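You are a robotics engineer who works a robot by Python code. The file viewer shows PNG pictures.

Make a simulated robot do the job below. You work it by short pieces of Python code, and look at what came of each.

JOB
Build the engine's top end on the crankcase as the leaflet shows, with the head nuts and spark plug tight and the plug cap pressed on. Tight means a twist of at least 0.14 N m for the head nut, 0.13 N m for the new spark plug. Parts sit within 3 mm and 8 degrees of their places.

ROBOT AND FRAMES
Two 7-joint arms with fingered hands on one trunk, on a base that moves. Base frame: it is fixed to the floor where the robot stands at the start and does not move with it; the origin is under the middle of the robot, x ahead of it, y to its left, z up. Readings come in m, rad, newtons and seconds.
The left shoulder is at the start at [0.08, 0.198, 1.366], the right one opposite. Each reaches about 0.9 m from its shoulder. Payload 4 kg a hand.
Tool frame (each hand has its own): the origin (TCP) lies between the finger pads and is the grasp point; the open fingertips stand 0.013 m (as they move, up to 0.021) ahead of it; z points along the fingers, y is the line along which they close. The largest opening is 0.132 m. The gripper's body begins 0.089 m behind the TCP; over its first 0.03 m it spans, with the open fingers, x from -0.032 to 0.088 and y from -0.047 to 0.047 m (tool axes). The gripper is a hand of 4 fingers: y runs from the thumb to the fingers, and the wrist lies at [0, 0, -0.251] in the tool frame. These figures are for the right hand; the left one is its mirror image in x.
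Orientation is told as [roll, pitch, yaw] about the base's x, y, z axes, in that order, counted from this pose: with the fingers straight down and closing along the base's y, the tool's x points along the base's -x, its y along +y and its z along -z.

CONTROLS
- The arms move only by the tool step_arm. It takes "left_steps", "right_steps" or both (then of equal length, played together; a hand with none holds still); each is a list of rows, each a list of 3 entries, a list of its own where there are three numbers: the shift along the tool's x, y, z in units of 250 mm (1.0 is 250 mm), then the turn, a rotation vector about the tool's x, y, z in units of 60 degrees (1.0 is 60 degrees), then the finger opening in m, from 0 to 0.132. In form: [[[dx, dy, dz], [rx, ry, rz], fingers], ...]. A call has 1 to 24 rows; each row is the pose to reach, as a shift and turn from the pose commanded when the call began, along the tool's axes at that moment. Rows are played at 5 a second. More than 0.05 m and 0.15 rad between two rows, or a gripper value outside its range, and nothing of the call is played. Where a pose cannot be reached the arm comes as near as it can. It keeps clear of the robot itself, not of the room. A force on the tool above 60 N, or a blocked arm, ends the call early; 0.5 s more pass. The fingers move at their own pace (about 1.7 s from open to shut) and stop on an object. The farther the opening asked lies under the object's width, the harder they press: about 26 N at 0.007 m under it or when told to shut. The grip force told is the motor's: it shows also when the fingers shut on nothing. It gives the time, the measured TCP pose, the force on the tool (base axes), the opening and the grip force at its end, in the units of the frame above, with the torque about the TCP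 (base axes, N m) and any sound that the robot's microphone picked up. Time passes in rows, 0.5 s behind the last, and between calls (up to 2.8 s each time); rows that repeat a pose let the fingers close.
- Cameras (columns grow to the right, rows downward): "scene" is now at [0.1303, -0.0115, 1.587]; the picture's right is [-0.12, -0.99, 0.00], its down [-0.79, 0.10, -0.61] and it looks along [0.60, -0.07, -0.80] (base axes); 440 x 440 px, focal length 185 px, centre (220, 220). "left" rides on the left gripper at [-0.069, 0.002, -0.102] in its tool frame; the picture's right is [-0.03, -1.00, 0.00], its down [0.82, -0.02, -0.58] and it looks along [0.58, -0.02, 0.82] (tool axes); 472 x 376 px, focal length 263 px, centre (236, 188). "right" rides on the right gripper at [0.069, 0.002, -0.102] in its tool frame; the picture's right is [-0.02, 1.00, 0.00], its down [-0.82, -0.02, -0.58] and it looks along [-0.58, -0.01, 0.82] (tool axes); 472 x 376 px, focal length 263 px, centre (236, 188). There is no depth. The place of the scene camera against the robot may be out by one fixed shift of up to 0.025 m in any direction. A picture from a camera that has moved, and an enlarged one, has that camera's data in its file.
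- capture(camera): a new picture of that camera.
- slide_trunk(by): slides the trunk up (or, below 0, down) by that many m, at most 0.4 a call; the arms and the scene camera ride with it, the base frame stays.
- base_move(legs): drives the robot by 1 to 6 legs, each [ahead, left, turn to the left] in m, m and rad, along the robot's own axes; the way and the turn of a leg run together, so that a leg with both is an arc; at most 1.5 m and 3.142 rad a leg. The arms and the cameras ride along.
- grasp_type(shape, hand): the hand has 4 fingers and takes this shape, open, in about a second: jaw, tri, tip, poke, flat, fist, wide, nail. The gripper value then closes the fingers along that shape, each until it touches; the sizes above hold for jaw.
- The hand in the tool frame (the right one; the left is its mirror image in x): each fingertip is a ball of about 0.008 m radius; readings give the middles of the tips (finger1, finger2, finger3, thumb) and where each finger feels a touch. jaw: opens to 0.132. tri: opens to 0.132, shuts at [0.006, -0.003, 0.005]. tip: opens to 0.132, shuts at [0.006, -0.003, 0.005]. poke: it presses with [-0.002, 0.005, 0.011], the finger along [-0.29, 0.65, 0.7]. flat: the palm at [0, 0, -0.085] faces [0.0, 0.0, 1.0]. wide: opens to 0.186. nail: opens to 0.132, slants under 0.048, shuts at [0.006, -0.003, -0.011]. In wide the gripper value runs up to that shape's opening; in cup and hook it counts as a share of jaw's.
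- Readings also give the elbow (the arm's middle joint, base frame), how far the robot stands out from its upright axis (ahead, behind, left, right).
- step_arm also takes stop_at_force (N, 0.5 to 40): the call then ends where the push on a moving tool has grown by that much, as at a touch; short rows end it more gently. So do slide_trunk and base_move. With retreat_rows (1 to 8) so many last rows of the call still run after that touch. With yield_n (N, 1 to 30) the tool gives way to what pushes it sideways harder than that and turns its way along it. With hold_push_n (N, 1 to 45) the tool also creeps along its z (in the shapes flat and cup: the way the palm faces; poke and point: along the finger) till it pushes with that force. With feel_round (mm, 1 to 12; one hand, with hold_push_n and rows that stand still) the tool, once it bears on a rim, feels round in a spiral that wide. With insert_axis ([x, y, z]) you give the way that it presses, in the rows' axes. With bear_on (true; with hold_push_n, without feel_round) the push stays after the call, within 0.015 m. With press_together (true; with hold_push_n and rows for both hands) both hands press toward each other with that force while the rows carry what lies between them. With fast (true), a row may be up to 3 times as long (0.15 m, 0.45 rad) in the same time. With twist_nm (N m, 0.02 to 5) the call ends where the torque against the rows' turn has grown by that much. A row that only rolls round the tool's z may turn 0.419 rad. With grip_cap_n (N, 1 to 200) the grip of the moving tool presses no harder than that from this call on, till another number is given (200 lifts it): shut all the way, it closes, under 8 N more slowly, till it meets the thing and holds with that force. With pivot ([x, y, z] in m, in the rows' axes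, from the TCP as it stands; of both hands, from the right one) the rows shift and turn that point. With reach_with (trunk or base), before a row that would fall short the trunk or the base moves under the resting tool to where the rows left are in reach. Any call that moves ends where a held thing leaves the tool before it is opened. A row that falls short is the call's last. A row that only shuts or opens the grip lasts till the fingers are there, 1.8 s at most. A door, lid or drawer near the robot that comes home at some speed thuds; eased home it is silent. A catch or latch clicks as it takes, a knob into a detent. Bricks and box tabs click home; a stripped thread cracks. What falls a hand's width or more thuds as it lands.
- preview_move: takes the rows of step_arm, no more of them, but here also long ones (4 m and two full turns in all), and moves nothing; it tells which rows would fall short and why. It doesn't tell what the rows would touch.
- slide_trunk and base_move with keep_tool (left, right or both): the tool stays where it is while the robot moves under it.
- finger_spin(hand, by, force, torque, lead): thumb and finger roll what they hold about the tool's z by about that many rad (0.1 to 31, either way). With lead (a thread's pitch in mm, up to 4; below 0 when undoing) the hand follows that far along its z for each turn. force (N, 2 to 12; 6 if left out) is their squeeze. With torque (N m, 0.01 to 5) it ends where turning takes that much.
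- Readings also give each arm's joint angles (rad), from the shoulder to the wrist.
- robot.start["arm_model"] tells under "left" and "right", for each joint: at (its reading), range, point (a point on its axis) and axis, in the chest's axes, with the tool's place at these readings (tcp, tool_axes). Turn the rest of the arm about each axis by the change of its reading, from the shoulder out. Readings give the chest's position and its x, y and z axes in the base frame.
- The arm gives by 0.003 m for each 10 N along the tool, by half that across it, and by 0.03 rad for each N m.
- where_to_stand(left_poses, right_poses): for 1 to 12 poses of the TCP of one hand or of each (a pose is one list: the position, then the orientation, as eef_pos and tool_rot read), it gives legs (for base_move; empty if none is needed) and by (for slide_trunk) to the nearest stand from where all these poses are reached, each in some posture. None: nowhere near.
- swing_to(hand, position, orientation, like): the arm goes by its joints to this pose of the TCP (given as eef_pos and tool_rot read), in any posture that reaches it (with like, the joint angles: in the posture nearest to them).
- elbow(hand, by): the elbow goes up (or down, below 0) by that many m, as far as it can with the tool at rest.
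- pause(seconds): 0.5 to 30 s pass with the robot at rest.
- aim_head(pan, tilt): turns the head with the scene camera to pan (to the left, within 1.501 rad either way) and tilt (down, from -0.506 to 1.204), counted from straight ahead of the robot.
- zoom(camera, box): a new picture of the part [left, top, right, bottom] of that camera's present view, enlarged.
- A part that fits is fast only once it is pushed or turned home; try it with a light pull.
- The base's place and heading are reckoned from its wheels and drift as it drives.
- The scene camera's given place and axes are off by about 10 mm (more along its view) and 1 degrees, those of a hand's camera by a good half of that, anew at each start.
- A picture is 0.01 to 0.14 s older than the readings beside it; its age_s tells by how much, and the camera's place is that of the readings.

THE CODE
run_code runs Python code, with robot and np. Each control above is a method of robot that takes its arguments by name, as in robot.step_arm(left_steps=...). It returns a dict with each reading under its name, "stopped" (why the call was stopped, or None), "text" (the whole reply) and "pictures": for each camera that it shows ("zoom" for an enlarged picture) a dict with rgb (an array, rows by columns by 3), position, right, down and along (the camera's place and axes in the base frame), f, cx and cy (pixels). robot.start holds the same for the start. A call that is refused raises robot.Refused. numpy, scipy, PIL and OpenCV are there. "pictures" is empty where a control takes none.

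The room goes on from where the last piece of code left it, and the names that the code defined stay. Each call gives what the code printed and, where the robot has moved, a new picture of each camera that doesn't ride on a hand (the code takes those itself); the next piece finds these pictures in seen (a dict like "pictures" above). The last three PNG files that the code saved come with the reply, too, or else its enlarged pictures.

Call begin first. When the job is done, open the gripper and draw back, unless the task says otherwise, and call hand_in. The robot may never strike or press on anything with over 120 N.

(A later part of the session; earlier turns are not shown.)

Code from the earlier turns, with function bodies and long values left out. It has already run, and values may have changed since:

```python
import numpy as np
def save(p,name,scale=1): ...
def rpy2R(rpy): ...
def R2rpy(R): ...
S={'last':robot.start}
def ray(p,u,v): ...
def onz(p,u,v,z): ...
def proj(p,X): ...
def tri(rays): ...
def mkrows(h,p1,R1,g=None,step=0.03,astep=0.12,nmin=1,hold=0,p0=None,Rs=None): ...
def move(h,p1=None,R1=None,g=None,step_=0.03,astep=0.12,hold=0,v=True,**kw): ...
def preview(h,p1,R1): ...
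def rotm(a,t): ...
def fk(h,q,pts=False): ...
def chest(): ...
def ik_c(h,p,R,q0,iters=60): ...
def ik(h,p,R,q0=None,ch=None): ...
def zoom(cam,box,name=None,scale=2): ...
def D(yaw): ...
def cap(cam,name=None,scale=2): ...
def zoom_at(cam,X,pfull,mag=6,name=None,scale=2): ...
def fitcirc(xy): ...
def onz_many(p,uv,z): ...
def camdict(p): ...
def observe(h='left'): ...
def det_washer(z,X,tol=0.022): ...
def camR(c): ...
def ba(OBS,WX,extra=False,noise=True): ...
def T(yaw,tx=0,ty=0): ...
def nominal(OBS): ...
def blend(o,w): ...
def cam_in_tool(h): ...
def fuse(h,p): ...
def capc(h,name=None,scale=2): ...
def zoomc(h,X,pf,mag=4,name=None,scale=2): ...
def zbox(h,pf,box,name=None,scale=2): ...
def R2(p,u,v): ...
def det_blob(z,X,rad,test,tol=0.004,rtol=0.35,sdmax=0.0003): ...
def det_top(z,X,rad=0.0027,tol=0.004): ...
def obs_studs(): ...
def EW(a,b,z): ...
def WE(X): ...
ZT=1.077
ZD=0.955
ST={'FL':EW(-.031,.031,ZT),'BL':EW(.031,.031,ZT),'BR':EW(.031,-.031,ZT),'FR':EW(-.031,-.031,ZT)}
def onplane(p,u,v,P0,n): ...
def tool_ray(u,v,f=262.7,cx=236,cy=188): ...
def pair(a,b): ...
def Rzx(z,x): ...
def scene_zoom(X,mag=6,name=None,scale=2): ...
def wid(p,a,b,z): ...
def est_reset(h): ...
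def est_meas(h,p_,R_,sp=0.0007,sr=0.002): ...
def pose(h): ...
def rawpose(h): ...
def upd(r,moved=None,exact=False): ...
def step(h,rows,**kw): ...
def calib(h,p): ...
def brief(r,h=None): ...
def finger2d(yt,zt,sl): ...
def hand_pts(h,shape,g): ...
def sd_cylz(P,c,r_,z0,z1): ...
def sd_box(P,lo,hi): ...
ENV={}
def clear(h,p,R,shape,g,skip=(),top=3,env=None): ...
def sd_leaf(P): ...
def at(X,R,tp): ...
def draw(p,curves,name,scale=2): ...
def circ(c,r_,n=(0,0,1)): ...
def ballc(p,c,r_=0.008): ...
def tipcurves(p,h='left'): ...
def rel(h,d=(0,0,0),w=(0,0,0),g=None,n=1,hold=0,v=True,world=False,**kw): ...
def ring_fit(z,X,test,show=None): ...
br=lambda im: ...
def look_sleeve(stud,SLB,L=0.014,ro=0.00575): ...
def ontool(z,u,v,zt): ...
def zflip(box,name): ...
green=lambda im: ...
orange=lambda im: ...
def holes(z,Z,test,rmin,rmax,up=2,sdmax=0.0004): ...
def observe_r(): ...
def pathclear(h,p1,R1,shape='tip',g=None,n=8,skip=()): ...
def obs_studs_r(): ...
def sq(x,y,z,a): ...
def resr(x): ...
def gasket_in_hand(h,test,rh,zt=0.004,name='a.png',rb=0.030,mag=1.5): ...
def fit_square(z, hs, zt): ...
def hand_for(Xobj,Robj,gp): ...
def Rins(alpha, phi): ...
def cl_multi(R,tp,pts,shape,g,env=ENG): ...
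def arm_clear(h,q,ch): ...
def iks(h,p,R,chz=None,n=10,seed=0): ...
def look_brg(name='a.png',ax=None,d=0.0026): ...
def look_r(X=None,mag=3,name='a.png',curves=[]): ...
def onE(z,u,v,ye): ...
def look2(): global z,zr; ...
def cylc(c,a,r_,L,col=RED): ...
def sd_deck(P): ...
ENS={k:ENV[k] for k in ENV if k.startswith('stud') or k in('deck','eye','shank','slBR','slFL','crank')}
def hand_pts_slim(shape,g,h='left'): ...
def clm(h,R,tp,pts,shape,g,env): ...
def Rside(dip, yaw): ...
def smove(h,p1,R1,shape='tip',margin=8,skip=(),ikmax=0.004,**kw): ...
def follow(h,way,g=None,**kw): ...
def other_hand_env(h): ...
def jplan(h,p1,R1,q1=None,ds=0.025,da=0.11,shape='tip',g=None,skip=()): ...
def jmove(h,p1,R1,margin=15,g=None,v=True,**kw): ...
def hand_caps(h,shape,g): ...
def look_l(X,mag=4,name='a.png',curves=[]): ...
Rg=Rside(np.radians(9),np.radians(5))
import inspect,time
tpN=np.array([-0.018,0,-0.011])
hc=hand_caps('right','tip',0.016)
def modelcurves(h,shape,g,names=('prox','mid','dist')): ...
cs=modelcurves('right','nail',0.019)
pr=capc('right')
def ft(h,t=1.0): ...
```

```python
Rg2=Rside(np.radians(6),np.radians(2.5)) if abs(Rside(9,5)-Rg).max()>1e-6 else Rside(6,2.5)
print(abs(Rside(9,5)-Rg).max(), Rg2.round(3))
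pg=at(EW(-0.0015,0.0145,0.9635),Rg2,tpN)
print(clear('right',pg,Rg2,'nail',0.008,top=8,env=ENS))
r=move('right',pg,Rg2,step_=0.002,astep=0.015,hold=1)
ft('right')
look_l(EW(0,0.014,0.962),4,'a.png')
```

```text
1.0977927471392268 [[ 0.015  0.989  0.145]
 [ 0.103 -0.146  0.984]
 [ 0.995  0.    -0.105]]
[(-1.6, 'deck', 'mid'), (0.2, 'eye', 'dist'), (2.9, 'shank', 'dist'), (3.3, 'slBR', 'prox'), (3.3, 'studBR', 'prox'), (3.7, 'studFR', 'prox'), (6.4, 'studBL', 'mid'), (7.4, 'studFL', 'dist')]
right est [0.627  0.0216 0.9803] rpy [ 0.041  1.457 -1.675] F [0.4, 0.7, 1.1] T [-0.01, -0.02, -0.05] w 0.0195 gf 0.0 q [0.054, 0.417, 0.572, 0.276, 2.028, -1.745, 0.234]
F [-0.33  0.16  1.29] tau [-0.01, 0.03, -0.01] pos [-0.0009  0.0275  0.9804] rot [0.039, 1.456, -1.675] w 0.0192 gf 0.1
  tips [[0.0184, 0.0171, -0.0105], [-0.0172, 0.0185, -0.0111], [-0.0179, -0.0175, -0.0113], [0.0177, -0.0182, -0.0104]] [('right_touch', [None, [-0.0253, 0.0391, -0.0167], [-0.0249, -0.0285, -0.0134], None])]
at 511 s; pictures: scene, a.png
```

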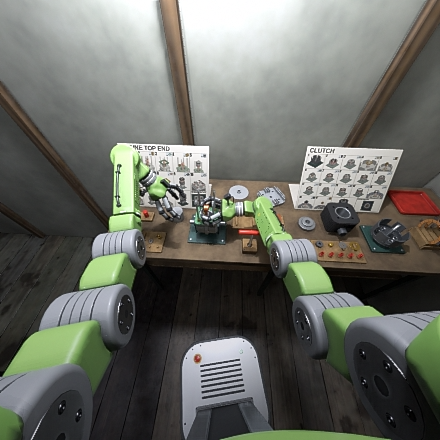

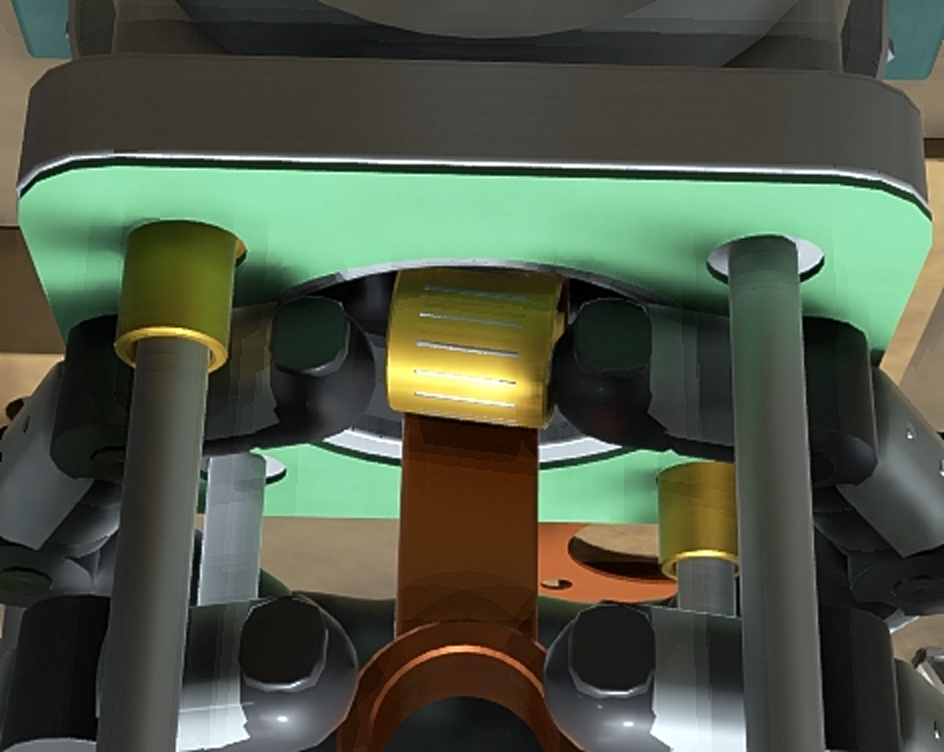

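```python
r=rel('right',g=0.014,n=2,hold=1)
r=rel('right',g=0.009,n=2,hold=1)
ft('right')
look_l(EW(0,0.014,0.962),4,'a.png')
```

```text
right est [0.6274 0.0215 0.9804] rpy [ 0.04   1.456 -1.675] F [-0.7, -1.1, 0.8] T [-0.03, 0.03, 0.0] w 0.0152 gf 3.5 q [0.054, 0.417, 0.574, 0.276, 2.025, -1.745, 0.236]
  | left_mean force: [0.1, -0.15, -0.28]
  | right_mean force: [-0.24, -0.06, 1.26]
  | right_touch: [[0.0191, 0.0327, -0.0653], [-0.016, 0.0101, -0.0056], [-0.0172, -0.0114, -0.0067], [0.0188, -0.0354, -0.0615]]
right est [0.6275 0.0215 0.9804] rpy [ 0.039  1.456 -1.675] F [-0.3, -0.3, 1.7] T [-0.02, 0.04, 0.01] w 0.0133 gf 3.5 q [0.054, 0.417, 0.574, 0.276, 2.025, -1.745, 0.236]
  | left_mean force: [-0.13, -0.17, 0.1]
  | right_mean force: [-0.65, -0.59, 1.44]
  | right_touch: [[0.0192, 0.0327, -0.0652], [-0.0166, 0.0088, -0.0047], [-0.0158, -0.0112, -0.005], [0.0196, -0.0349, -0.0623]]
F [-0.41 -0.62  1.29] tau [-0.02, 0.02, -0.01] pos [-0.0009  0.0272  0.9804] rot [0.037, 1.456, -1.675] w 0.0133 gf 3.5
  tips [[0.0178, 0.0139, -0.0122], [-0.0182, 0.0134, -0.0119], [-0.0185, -0.0142, -0.0103], [0.0179, -0.0132, -0.0126]] [('right_touch', [[0.0193, 0.0333, -0.0647], [-0.0158, 0.0097, -0.0053], [-0.0164, -0.0107, -0.0059], [0.0189, -0.0357, -0.061]])]
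at 514 s; pictures: scene, a.png
```

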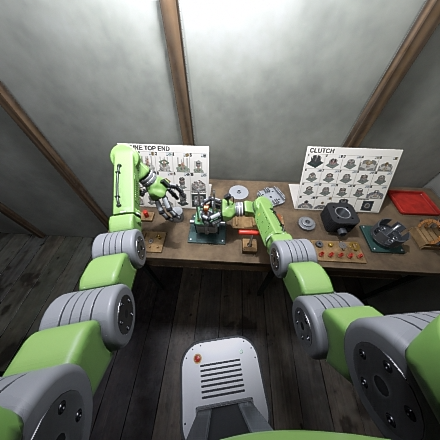

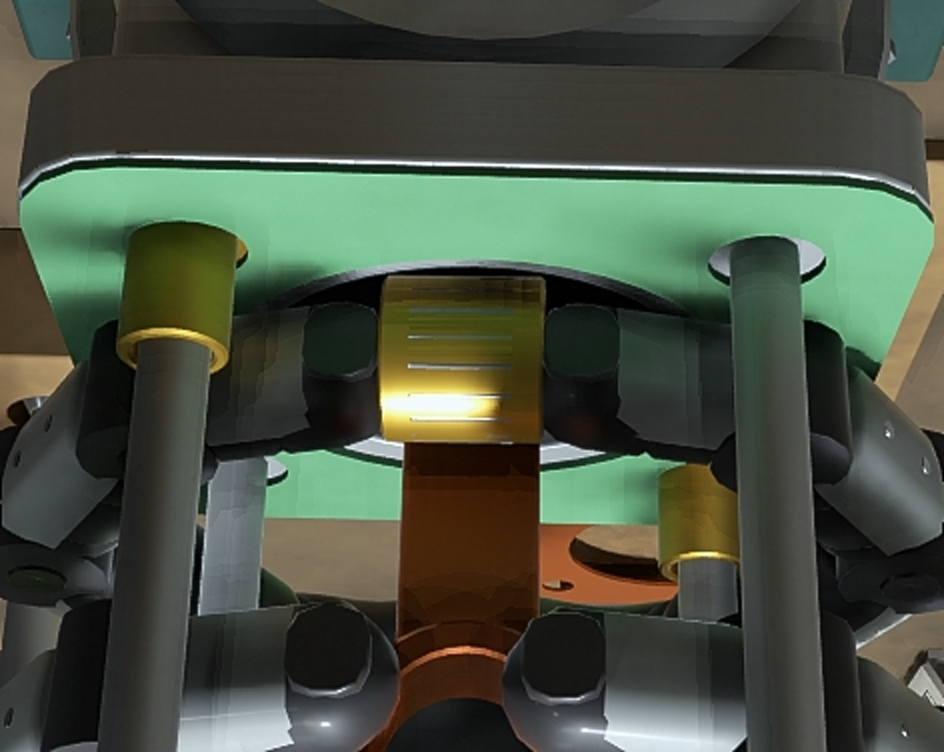

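```python
def goN(x,y,z,dip,yaw=2.5,tp=None,step_=0.002,h='right',**kw):
    R=Rside(np.radians(dip),np.radians(yaw)); p=at(EW(x,y,z),R,tpN if tp is None else tp)
    return move(h,p,R,step_=step_,astep=0.015,hold=1,**kw)
r=goN(-0.001,0.0155,0.969,3)
r=goN(-0.001,0.0165,0.976,1)
ft('right')
look_l(EW(0,0.014,0.975),4,'a.png')
pr=capc('right','b.png')
```

```text
right est [0.6271 0.0219 0.9862] rpy [-0.012  1.519 -1.73 ] F [1.4, 0.1, -1.0] T [0.0, 0.01, 0.07] w 0.0109 gf 3.7 q [0.056, 0.433, 0.538, 0.269, 2.098, -1.763, 0.216]
  | right_touch: [[0.0188, 0.0338, -0.0638], [-0.0136, 0.0083, -0.005], [-0.0134, -0.0084, -0.004], -]
right est [0.6272 0.0221 0.9935] rpy [-0.028  1.554 -1.745] F [-0.4, -0.8, 0.2] T [0.0, 0.02, -0.01] w 0.0109 gf 3.6 q [0.056, 0.456, 0.511, 0.26, 2.143, -1.789, 0.213]
  | right_touch: [[0.0183, 0.0331, -0.0624], [-0.0139, 0.0089, -0.004], [-0.0132, -0.0085, -0.003], [0.0185, -0.035, -0.0603]]
F [-0.08 -0.43 -0.45] tau [0.03, 0.02, -0.05] pos [-0.0021  0.028   0.9927] rot [-0.053, 1.556, -1.773] w 0.0109 gf 3.1
  tips [[0.0177, 0.0108, -0.0116], [-0.0185, 0.0137, -0.0105], [-0.0185, -0.0142, -0.0103], [0.0177, -0.0118, -0.0111]] [('right_touch', [[0.0181, 0.0333, -0.0625], [-0.0146, 0.0091, -0.0035], [-0.0144, -0.0095, -0.0034], [0.0186, -0.0348, -0.0601]])]
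at 518 s; pictures: scene, a.png, b.png
```

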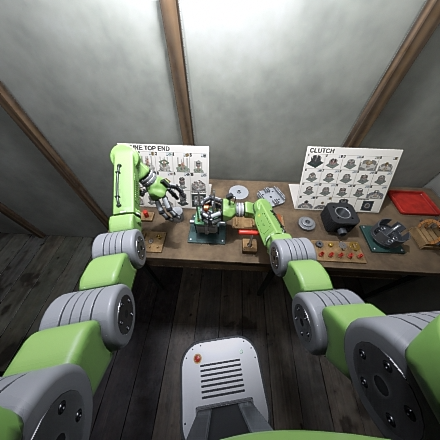

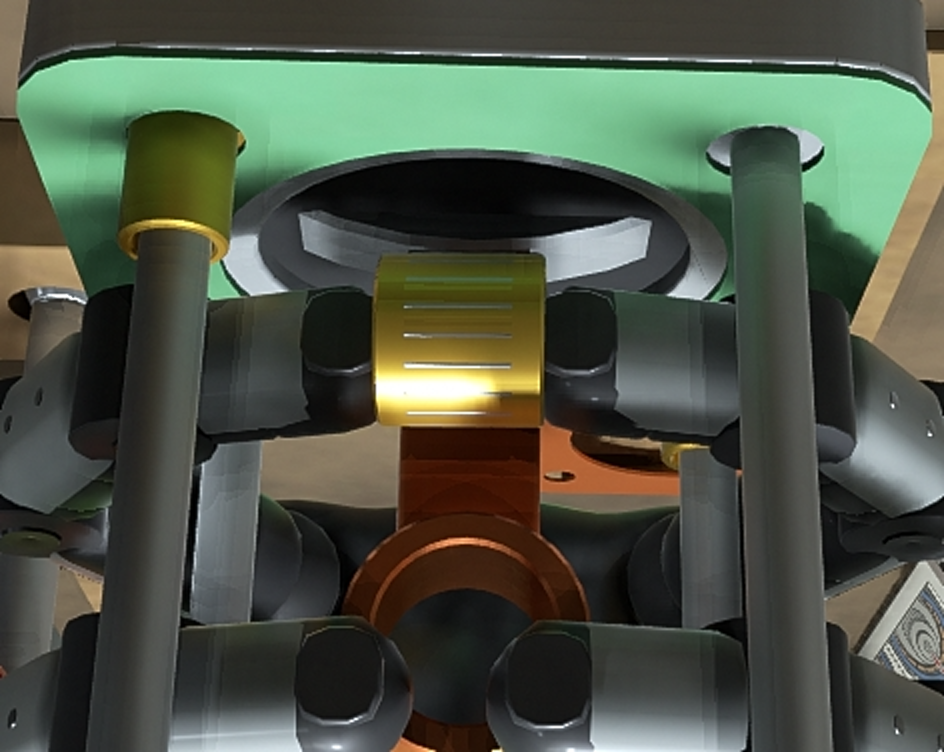

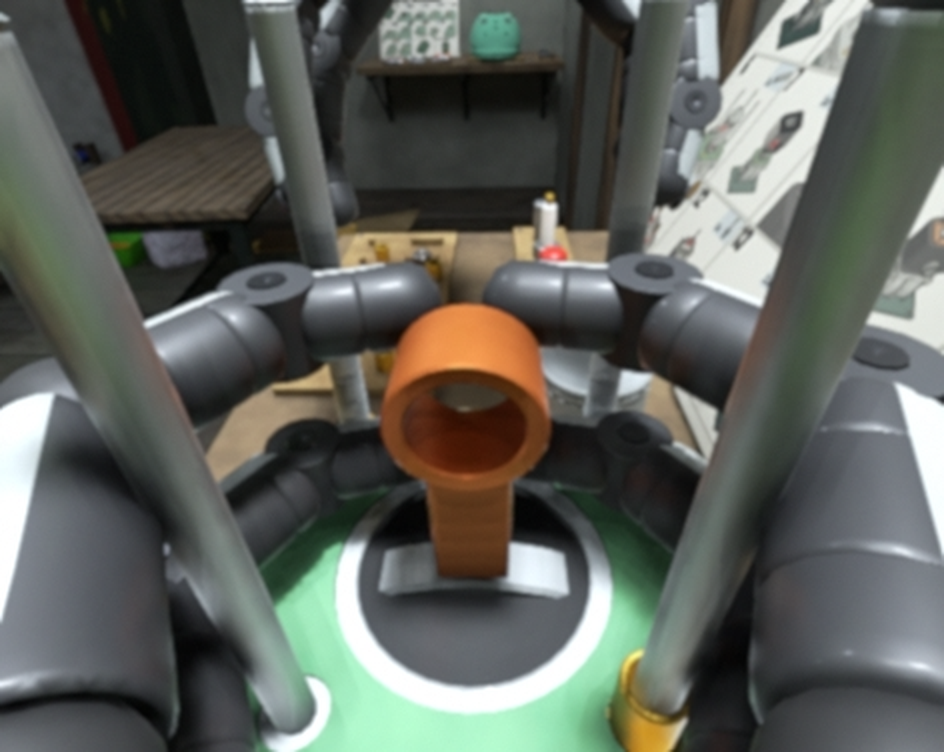

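```python
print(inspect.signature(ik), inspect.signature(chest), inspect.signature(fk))
ch=chest(S['last']) if len(inspect.signature(chest).parameters)>0 else chest()
q0=np.array(S['last']['right_joint angles'])
print(arm_clear('right',q0,ch))
for (y,z,dip) in [(0.0195,0.978,-2),(0.0195,0.99,-3),(0.0195,1.01,-4),(0.0195,1.03,-4),(0.012,1.06,0),(0.012,1.11,0)]:
    R=Rside(np.radians(dip),np.radians(2.5)); p=at(EW(-0.001,y,z),R,tpN)
    out=ik('right',p,R)
    print(y,z,dip,out if not isinstance(out,tuple) else [np.round(o,3) for o in out], clear('right',p,R,'nail',0.011,top=4,env=ENS))
```

```text
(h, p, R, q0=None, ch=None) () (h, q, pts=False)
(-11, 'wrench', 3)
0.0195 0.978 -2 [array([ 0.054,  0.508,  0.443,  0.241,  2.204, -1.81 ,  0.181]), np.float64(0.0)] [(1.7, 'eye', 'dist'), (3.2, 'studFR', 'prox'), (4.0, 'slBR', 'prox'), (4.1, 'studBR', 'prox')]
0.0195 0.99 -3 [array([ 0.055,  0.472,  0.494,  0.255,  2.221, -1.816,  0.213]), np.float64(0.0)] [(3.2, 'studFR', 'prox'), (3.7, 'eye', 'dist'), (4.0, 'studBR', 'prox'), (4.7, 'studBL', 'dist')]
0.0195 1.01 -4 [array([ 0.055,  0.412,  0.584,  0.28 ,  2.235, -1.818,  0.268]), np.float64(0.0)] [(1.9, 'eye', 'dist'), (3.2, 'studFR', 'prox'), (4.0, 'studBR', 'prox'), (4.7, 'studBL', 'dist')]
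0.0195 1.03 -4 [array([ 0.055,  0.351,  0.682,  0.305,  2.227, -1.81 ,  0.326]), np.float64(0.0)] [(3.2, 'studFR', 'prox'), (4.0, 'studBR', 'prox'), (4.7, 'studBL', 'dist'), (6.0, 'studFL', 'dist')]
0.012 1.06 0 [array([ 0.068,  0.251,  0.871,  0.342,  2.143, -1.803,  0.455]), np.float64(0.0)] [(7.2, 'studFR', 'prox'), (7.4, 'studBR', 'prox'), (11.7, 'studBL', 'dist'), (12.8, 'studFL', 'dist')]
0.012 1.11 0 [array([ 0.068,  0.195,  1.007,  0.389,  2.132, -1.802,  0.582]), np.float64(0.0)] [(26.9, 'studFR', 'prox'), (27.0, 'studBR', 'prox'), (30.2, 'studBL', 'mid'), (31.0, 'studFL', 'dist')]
at 518 s; pictures: none, as the robot has not moved
```

```python
look_l(EW(-0.09,-0.2,1.0),3,'a.png')
scene_zoom(EW(-0.06,-0.2,1.0),4,'b.png')
P=fk('right',q0,True)
print([np.round(x,3) for x in P] if isinstance(P,tuple) else P)
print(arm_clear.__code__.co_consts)
```

```text
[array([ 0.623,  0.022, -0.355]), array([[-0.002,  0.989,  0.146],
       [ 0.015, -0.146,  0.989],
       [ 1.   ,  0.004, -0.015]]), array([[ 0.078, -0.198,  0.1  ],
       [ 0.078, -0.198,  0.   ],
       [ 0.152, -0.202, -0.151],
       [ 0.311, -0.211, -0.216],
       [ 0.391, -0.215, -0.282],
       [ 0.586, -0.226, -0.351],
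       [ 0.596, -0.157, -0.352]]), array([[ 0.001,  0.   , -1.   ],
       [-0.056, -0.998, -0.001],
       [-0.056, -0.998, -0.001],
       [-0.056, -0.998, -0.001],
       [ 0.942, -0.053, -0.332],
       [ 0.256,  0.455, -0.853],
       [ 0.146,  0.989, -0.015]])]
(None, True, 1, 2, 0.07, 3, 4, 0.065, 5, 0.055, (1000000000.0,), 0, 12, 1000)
at 518 s; pictures: a.png, b.png
```

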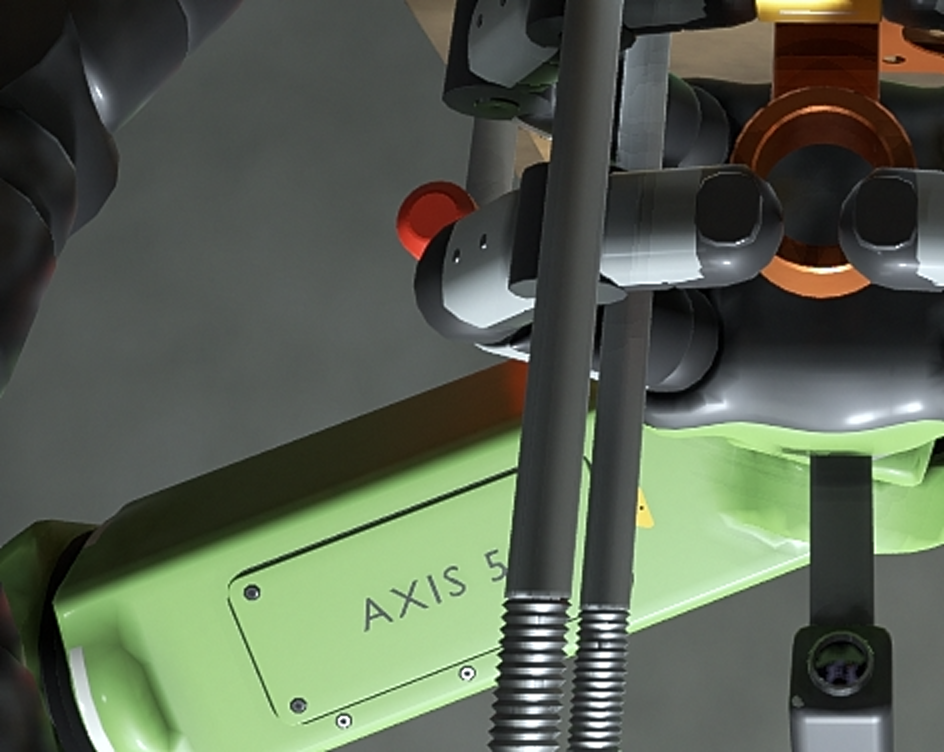

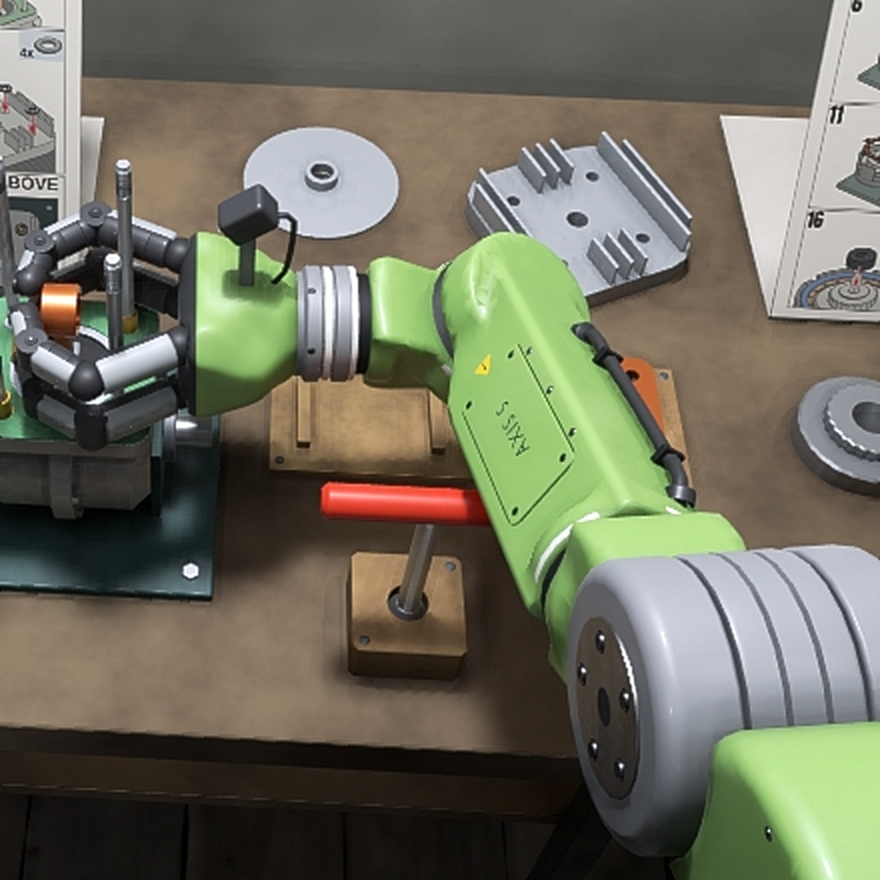

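```python
r=goN(-0.001,0.0190,0.981,0.0,step_=0.0015)
r=goN(-0.001,0.0195,0.988,-1.5,step_=0.0015,stop_at_force=12)
ft('right')
p,R=pose('right'); print(WE(p+R@tpN))
look_l(EW(0,0.014,0.99),4,'a.png')
zoomc('right',EW(0,0.015,0.99),None,2.5,'b.png') if False else capc('right','b.png')
```

```text
right est [0.6278 0.024  0.999 ] rpy [-2.183  1.57   2.382] F [-1.6, -4.1, -3.4] T [0.19, -0.07, -0.05] w 0.0108 gf 5.0 q [0.052, 0.449, 0.52, 0.265, 2.161, -1.787, 0.218]
  | right_touch: [[0.0189, 0.0327, -0.0642], [-0.0135, 0.0088, -0.004], [-0.0133, -0.0093, -0.0037], [0.0175, -0.0354, -0.0605]]
right est [0.6277 0.0242 1.0063] rpy [-3.122  1.544  1.443] F [-1.2, -3.4, -2.1] T [0.16, -0.05, -0.06] w 0.0109 gf 4.7 q [0.052, 0.447, 0.52, 0.269, 2.192, -1.798, 0.222]
  | right_touch: [[0.0176, 0.0332, -0.0631], [-0.0142, 0.0083, -0.0035], [-0.015, -0.0093, -0.0048], [0.0184, -0.0343, -0.0615]]
F [-1.77 -2.82 -3.04] tau [0.21, -0.03, -0.02] pos [-0.0022  0.0303  1.0063] rot [-3.051, 1.542, 1.512] w 0.0099 gf 5.0
  tips [[0.0186, 0.0108, -0.012], [-0.0185, 0.0137, -0.0105], [-0.0185, -0.0142, -0.0103], [0.0182, -0.0119, -0.0114]] [('right_touch', [[0.0184, 0.0326, -0.063], [-0.0141, 0.0093, -0.0045], [-0.0137, -0.009, -0.0035], [0.017, -0.0348, -0.0611]])]
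[-0.0012  0.0196  0.988 ]
at 521 s; pictures: scene, a.png, b.png
```

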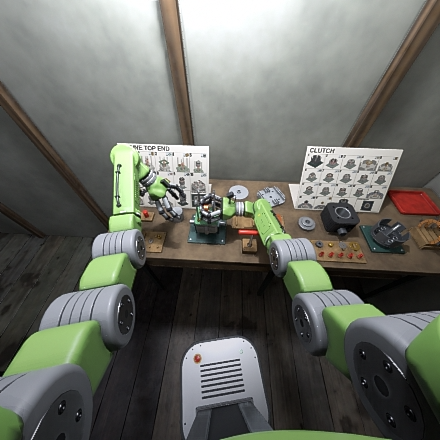

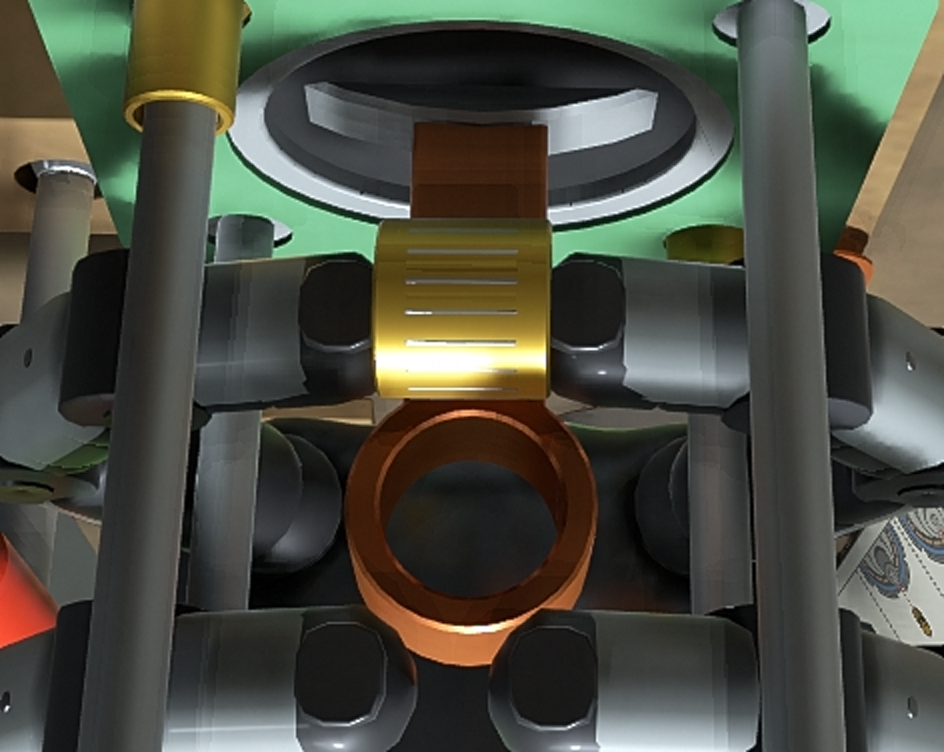

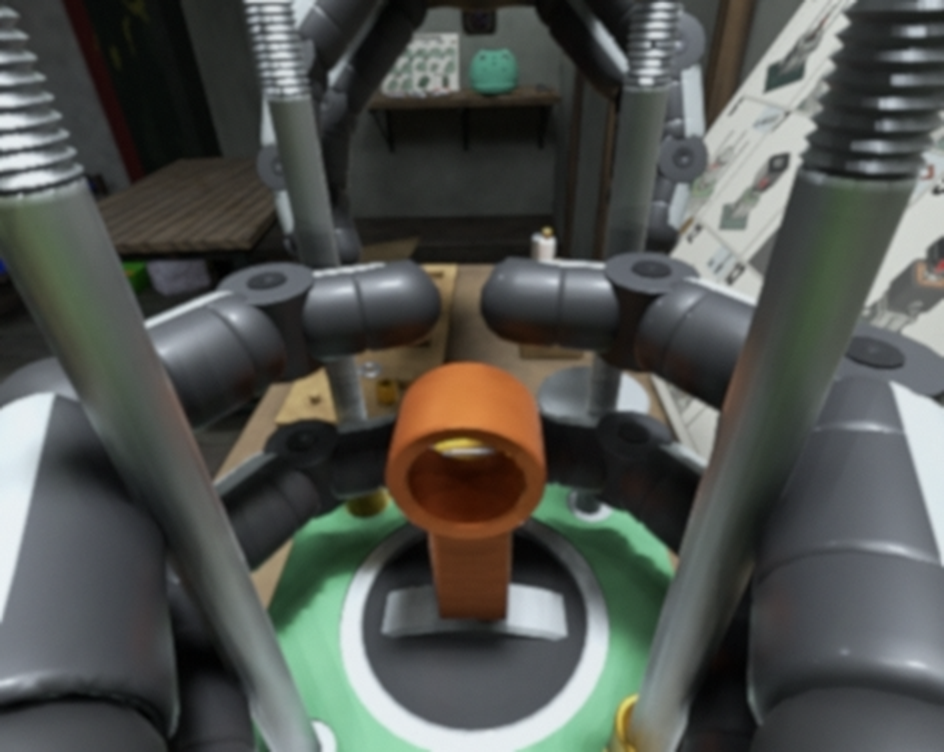

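```python
for z,dip in [(0.998,-3),(1.010,-4),(1.024,-4),(1.034,-3)]:
    r=goN(-0.0005,0.0195,z,dip,step_=0.002,stop_at_force=10)
    if r['stopped']: print('STOP',r['stopped']); break
ft('right')
p,R=pose('right'); print(WE(p+R@tpN))
look_l(p+R@tpN,4,'a.png')
capc('right','b.png');
```

```text
right est [0.6281 0.0235 1.0167] rpy [-3.138  1.518  1.428] F [-0.9, -2.1, -4.0] T [0.16, -0.06, -0.08] w 0.01 gf 4.6 q [0.052, 0.422, 0.552, 0.283, 2.215, -1.803, 0.241]
  | right_touch: [[0.0177, 0.0332, -0.0636], [-0.0144, 0.0084, -0.0038], [-0.0142, -0.0088, -0.0047], [0.0175, -0.0352, -0.0603]]
right est [0.6281 0.0235 1.0288] rpy [3.138 1.502 1.42 ] F [-2.9, -2.4, -2.8] T [0.11, -0.05, -0.04] w 0.0106 gf 5.3 q [0.052, 0.4, 0.588, 0.297, 2.229, -1.808, 0.269]
  | right_touch: [[0.0169, 0.0332, -0.0618], [-0.0148, 0.0097, -0.0041], [-0.013, -0.0095, -0.0035], [0.0178, -0.0352, -0.0603]]
right est [0.6281 0.0234 1.0428] rpy [-3.139  1.501  1.426] F [-1.6, -1.3, -3.3] T [0.14, -0.04, -0.04] w 0.011 gf 4.4 q [0.052, 0.356, 0.649, 0.323, 2.227, -1.805, 0.314]
  | right_touch: [[0.0181, 0.0331, -0.0619], [-0.0142, 0.0085, -0.0047], [-0.0135, -0.0088, -0.0051], [0.0176, -0.0348, -0.0603]]
right est [0.6279 0.0236 1.0524] rpy [-3.137  1.519  1.429] F [-1.1, -2.2, -2.4] T [0.14, 0.0, -0.06] w 0.0111 gf 5.1 q [0.052, 0.326, 0.702, 0.344, 2.201, -1.798, 0.354]
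  | right_touch: [[0.0184, 0.0338, -0.0631], [-0.0134, 0.009, -0.005], [-0.0138, -0.0096, -0.0056], [0.0179, -0.0355, -0.0598]]
F [-2.06 -2.4  -2.59] tau [0.16, -0.06, -0.02] pos [-0.0028  0.0294  1.052 ] rot [-3.113, 1.519, 1.451] w 0.0111 gf 4.7
  tips [[0.0184, 0.0094, -0.0126], [-0.0178, 0.0138, -0.0115], [-0.0181, -0.0135, -0.0122], [0.018, -0.0115, -0.0115]] [('right_touch', [[0.0177, 0.0329, -0.0631], [-0.0141, 0.0083, -0.0051], [-0.0138, -0.0093, -0.0047], [0.0176, -0.0355, -0.0607]])]
[-0.0009  0.0195  1.0339]
at 529 s; pictures: scene, a.png, b.png
```

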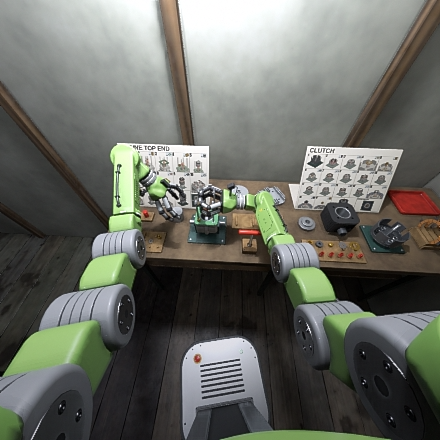

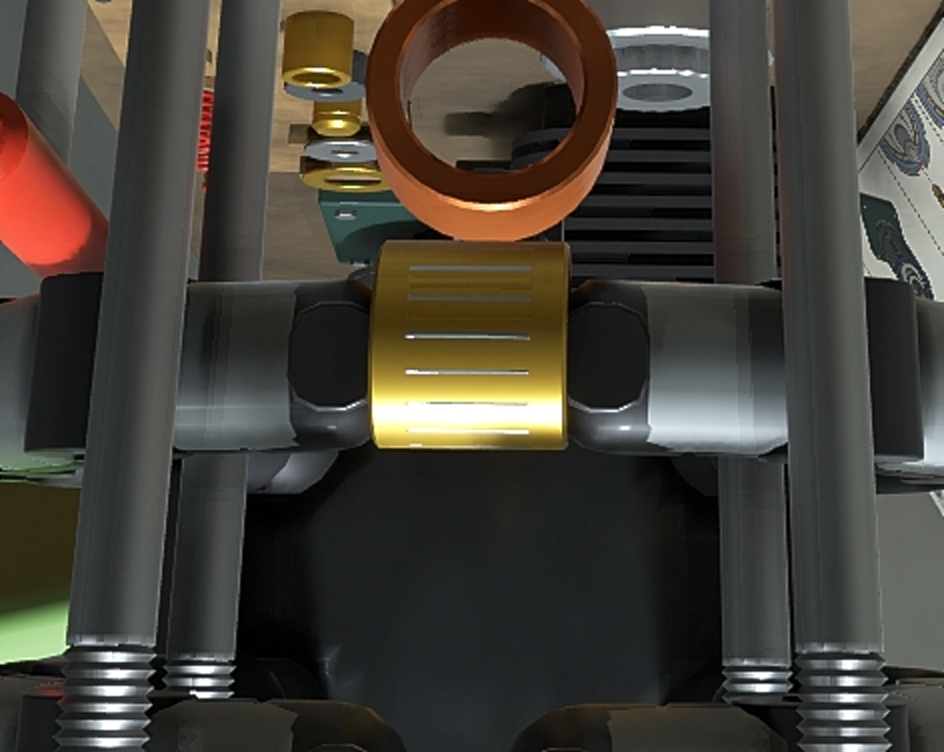

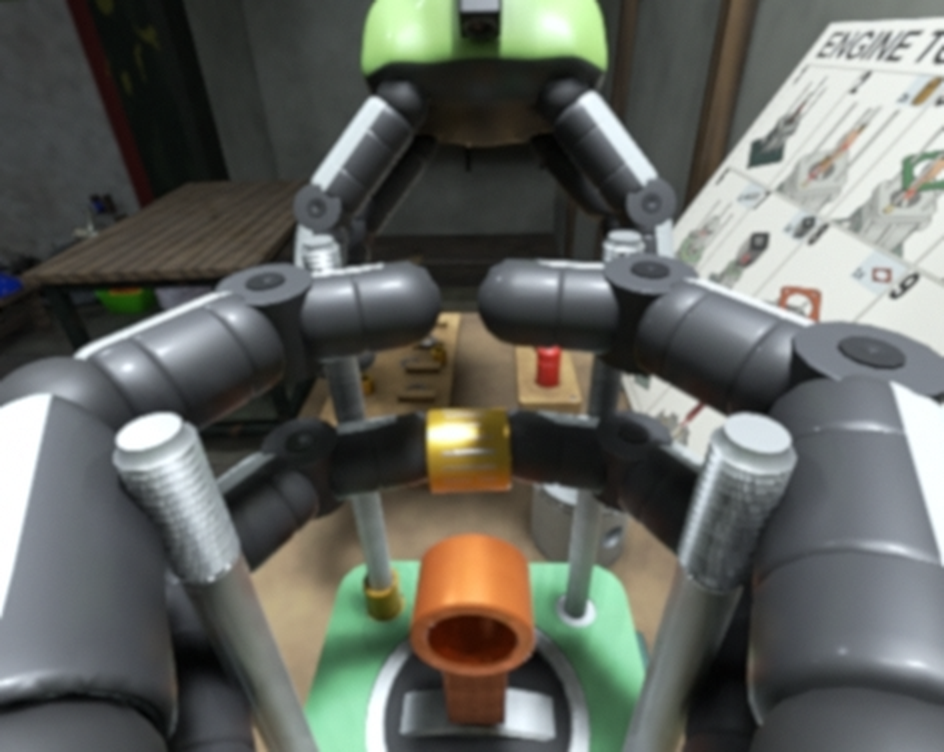

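```python
r=goN(-0.0005,0.009,1.042,0,step_=0.003,stop_at_force=10)
r=goN(-0.0005,0.009,1.12,0,step_=0.008)
ft('right')
capc('right','b.png'); capc('left','a.png');
```

```text
right est [0.6265 0.0192 1.0584] rpy [3.132 1.553 1.41 ] F [0.0, 0.0, 0.6] T [0.0, -0.05, 0.01] w 0.0083 gf 0.0 q [0.063, 0.286, 0.761, 0.37, 2.162, -1.796, 0.401]
STOPPED: stopped in row 5 (right hand): the held thing left the tool; the commanded pose is now the measured one
  | right_touch: [-, [-0.0138, 0.0091, -0.0046], [-0.0135, -0.0092, -0.0056], -]
  | stopped in row 5 (right hand): the held thing left the tool; the commanded pose is now the measured one
right est [0.6268 0.0135 1.1388] rpy [-0.673  1.568 -2.386] F [0.2, 0.7, -0.3] T [-0.01, 0.03, -0.01] w 0.0088 gf 0.0 q [0.077, 0.201, 0.976, 0.464, 2.136, -1.819, 0.639]
  | right_touch: [-, [-0.0144, 0.0088, -0.0037], [-0.0132, -0.0088, -0.0043], -]
F [ 0.14  0.09 -0.23] tau [0.0, 0.03, 0.0] pos [0.     0.0188 1.1394] rot [-0.714, 1.57, -2.426] w 0.0083 gf 0.1
  tips [[0.0185, 0.0119, -0.0107], [-0.0173, 0.0132, -0.0102], [-0.0188, -0.0131, -0.0097], [0.0181, -0.0126, -0.0102]] [('right_touch', [None, [-0.0144, 0.0095, -0.0034], [-0.0144, -0.0096, -0.0023], None])]
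at 534 s; pictures: scene, b.png, a.png
```

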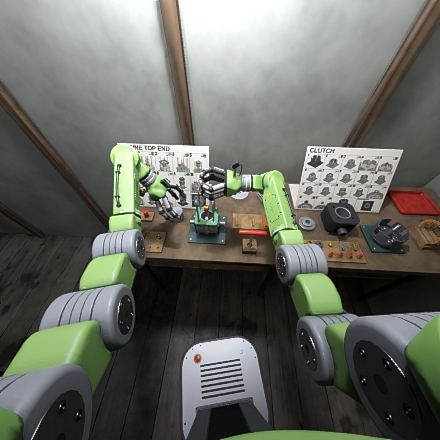

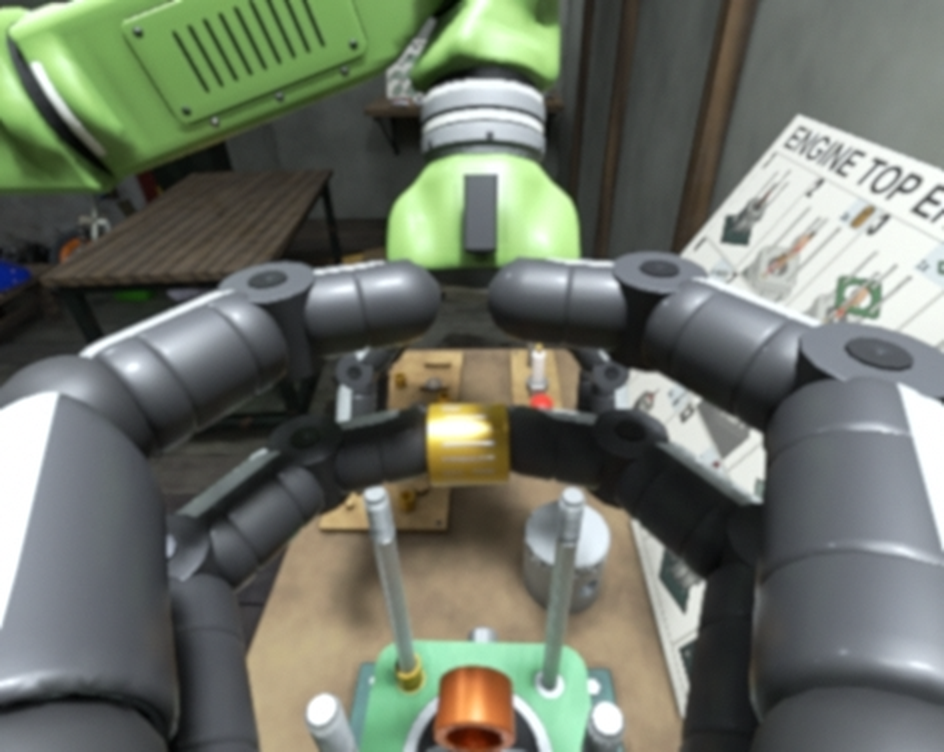

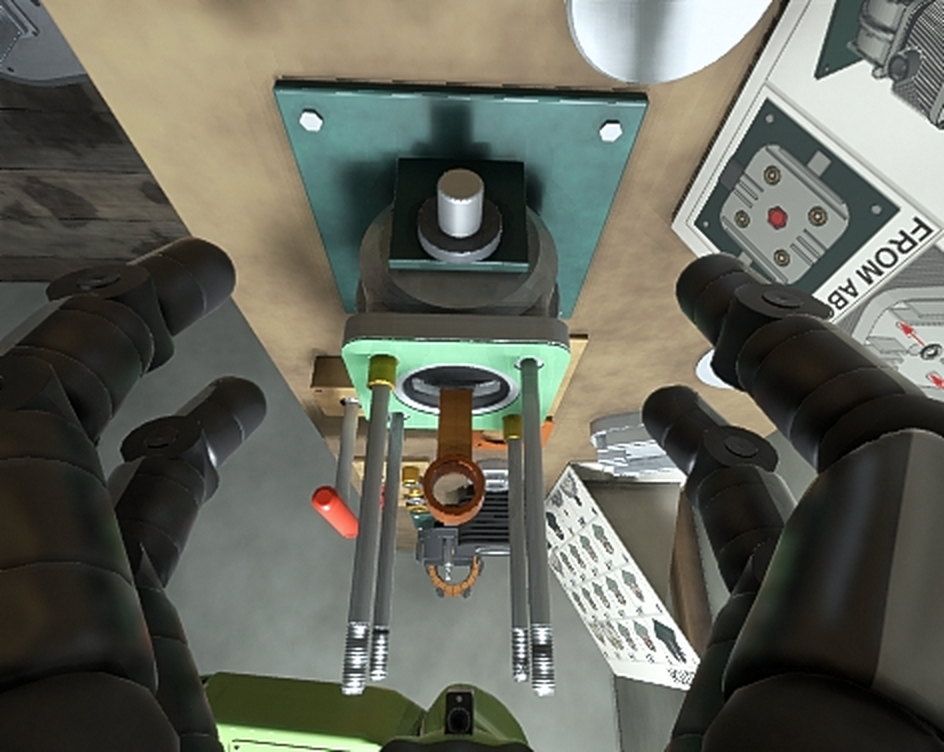

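```python
pl=capc('left')
for uv in [(277,88),(648,100),(345,315),(583,310)]:
    print(uv,WE(onz(pl,uv[0]/2,uv[1]/2,0.856)))
print(WE(np.array([0.5498,0.222,0.857])),WE(np.array([0.6102,0.2312,0.857])),WE(np.array([0.5976,0.2152,0.857])))
for y in np.arange(0.06,0.22,0.01): print(round(y,2), round(float(ENV['board'](EW(-0.06,y,0.853)[None])[0])*1000,1), round(float(ENV['crank'](EW(-0.06,y,0.853)[None])[0])*1000,1))
pL,RL=pose('left')
r=smove('left',pL+np.array([0,0.10,0.06]),RL)
r=smove('left',np.array([0.56,0.42,1.06]),T(0.8,0,0.2))
```

```text
(277, 88) [-0.0767  0.0845  0.856 ]
(648, 100) [0.0798 0.0853 0.856 ]
(345, 315) [-0.079  -0.0873  0.856 ]
(583, 310) [ 0.0881 -0.0738  0.856 ]
[-0.1155  0.2096  0.857 ] [-0.0579  0.23    0.857 ] [-0.0672  0.2119  0.857 ]
0.06 130.0 35.0
0.07 120.0 35.0
0.08 110.0 35.4
0.09 100.0 38.1
0.1 90.0 43.0
0.11 80.0 49.5
0.12 70.0 57.0
0.13 60.0 65.2
0.14 50.0 73.8
0.15 40.0 82.8
0.16 30.0 91.9
0.17 20.0 101.2
0.18 10.0 110.7
0.19 0.0 120.2
0.2 -4.0 129.8
0.21 -4.0 139.5
left est [0.6471 0.213  1.0639] rpy [0.002 0.498 1.387] F [0.0, -1.2, 0.3] T [-0.01, -0.02, 0.0] w 0.0974 gf 0.0 q [0.225, 0.86, 0.38, 0.628, 1.688, -2.733, -2.183]
  | right_touch: [-, [-0.0135, 0.0097, -0.0032], [-0.0138, -0.0093, -0.0032], -]
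Traceback (most recent call last):
  File "code125", line 8, in <module>
    r=smove('left',np.array([0.56,0.42,1.06]),T(0.8,0,0.2))
  File "code99", line 4, in smove
    if b[0]<margin or e>ikmax: raise RuntimeError('path not clear %s ik %s'%(b,e))
                               ^^^^^^^^^^^^^^^^^^^^^^^^^^^^^^^^^^^^^^^^^^^^^^^^^^^
RuntimeError: path not clear (123.2, 'block', 'dist') ik 0.0137
at 536 s; pictures: scene
```

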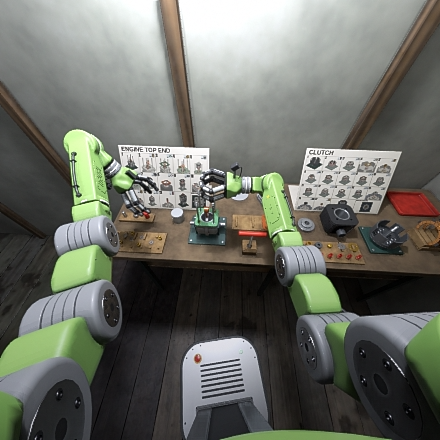

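```python
for P,Rr,nm in [([0.60,0.42,1.02],T(1.38,0,0.5),'a'),([0.62,0.42,1.0],T(1.38,0,0.7),'b'),([0.58,0.40,1.0],T(1.38,0,0.7),'c'),([0.58,0.40,1.0],T(1.38,0,0.4),'d'),([0.58,0.36,0.97],T(1.38,0,0.6),'e')]:
    P=np.array(P); print(nm,pathclear('left',P,Rr), np.round(ik('left',P,Rr)[0],2))
for (x,y,z,dip) in [(-0.03,0.07,1.13,20),(-0.06,0.135,1.10,45),(-0.06,0.135,1.0,75),(-0.06,0.135,0.93,90),(-0.06,0.135,0.86,90),(-0.06,0.135,0.86,80)]:
    R=Rside(np.radians(dip),0); p=at(EW(x,y,z),R,tpN); q,e=ik('right',p,R)
    print(x,y,z,dip,np.round(q,2),round(e,4),clear('right',p,R,'nail',0.03,top=3))
```

```text
a ((99.5, 'block', 'dist'), np.float64(0.002)) [ 0.56  1.38 -0.21  0.33  1.23 -2.32 -3.  ]
b ((71.2, 'block', 'dist'), np.float64(0.0526)) [ 0.59  1.44 -0.37  0.35  1.37 -2.36 -3.  ]
c ((90.6, 'block', 'dist'), np.float64(0.0132)) [ 0.6   1.17  0.01  0.29  1.51 -2.52 -2.86]
d ((93.0, 'block', 'dist'), np.float64(0.0001)) [ 0.53  0.86  0.19  0.75  1.57 -2.8  -2.51]
e ((70.0, 'block', 'dist'), np.float64(0.0001)) [ 0.52  1.   -0.05  0.67  1.57 -2.63 -2.65]
-0.03 0.07 1.13 20 [-0.1   0.07  1.18  0.62  1.66 -1.69  0.9 ] 0.0 [(44.4, 'studFR', 'box'), (52.9, 'studBL', 'mid'), (58.9, 'studFL', 'dist')]
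-0.06 0.135 1.1 45 [-0.36  0.24  1.19  0.49  1.2  -1.76  1.18] 0.0 [(63.1, 'studFL', 'box'), (81.5, 'studBL', 'prox'), (89.7, 'studFR', 'box')]
-0.06 0.135 1.0 75 [-0.53  0.63  0.81  0.23  0.77 -1.82  1.29] 0.0 [(39.4, 'studFL', 'box'), (80.5, 'studBL', 'palm'), (88.8, 'crank', 'dist')]
-0.06 0.135 0.93 90 [-0.61  1.27 -0.21  0.33  0.5  -1.66  1.3 ] 0.002 [(51.8, 'crank', 'mid'), (52.4, 'piston', 'mid'), (60.5, 'studFL', 'box')]
-0.06 0.135 0.86 90 [-0.61  1.31 -0.3   0.17  0.37 -1.38  1.17] 0.0319 [(2.0, 'table', 'dist'), (11.2, 'board', 'dist'), (21.2, 'piston', 'prox')]
-0.06 0.135 0.86 80 [-0.56  1.11 -0.11  0.26  0.52 -1.35  1.08] 0.0002 [(2.0, 'table', 'dist'), (13.6, 'board', 'dist'), (20.0, 'piston', 'prox')]
at 536 s; pictures: none, as the robot has not moved
```

```python
r=smove('left',np.array([0.58,0.38,1.01]),T(1.38,0,0.45))
def RN(dip,yaw=0): return Rside(np.radians(dip),np.radians(yaw))
def smN(x,y,z,dip,yaw=0,tp=None,**kw):
    R=RN(dip,yaw); return smove('right',at(EW(x,y,z),R,tpN if tp is None else tp),R,shape='nail',**kw)
r=smN(-0.05,0.08,1.13,20,astep=0.08)
r=smN(-0.09,0.125,1.07,50,astep=0.08)
r=smN(-0.09,0.125,0.93,72,astep=0.08)
capc('right','b.png'); capc('left','a.png');
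```

```text
left est [0.5799 0.3809 1.0105] rpy [0.001 0.449 1.381] F [-0.1, -0.4, -0.1] T [0.04, 0.02, 0.02] w 0.0974 gf 0.1 q [0.511, 0.763, 0.414, 0.567, 1.531, -2.707, -2.571]
  | right_touch: [-, [-0.0175, 0.0174, -0.0098], -, -]
right est [0.5929 0.0996 1.1426] rpy [ 0.004  1.223 -1.759] F [0.0, 0.2, -1.0] T [0.0, -0.01, -0.04] w 0.0083 gf 0.0 q [-0.138, 0.016, 1.077, 0.815, 1.632, -1.667, 0.932]
  | right_touch: [-, [-0.018, 0.0151, -0.0097], -, -]
right est [0.5627 0.155  1.0726] rpy [ 0.001  0.7   -1.762] F [-0.9, -0.3, -0.1] T [0.0, 0.01, -0.01] w 0.0087 gf 0.1 q [-0.4, 0.112, 1.134, 0.696, 1.141, -1.824, 1.255]
  | right_touch: [-, [-0.0184, 0.0152, -0.0117], -, -]
right est [0.5622 0.1529 0.9252] rpy [-0.001  0.315 -1.759] F [-0.6, -0.1, -0.3] T [0.05, 0.01, 0.01] w 0.0086 gf 0.1 q [-0.531, 0.382, 0.782, 0.457, 0.754, -1.696, 1.222]
  | right_touch: [-, [-0.0178, 0.0148, -0.0114], -, -]
at 544 s; pictures: scene, b.png, a.png
```

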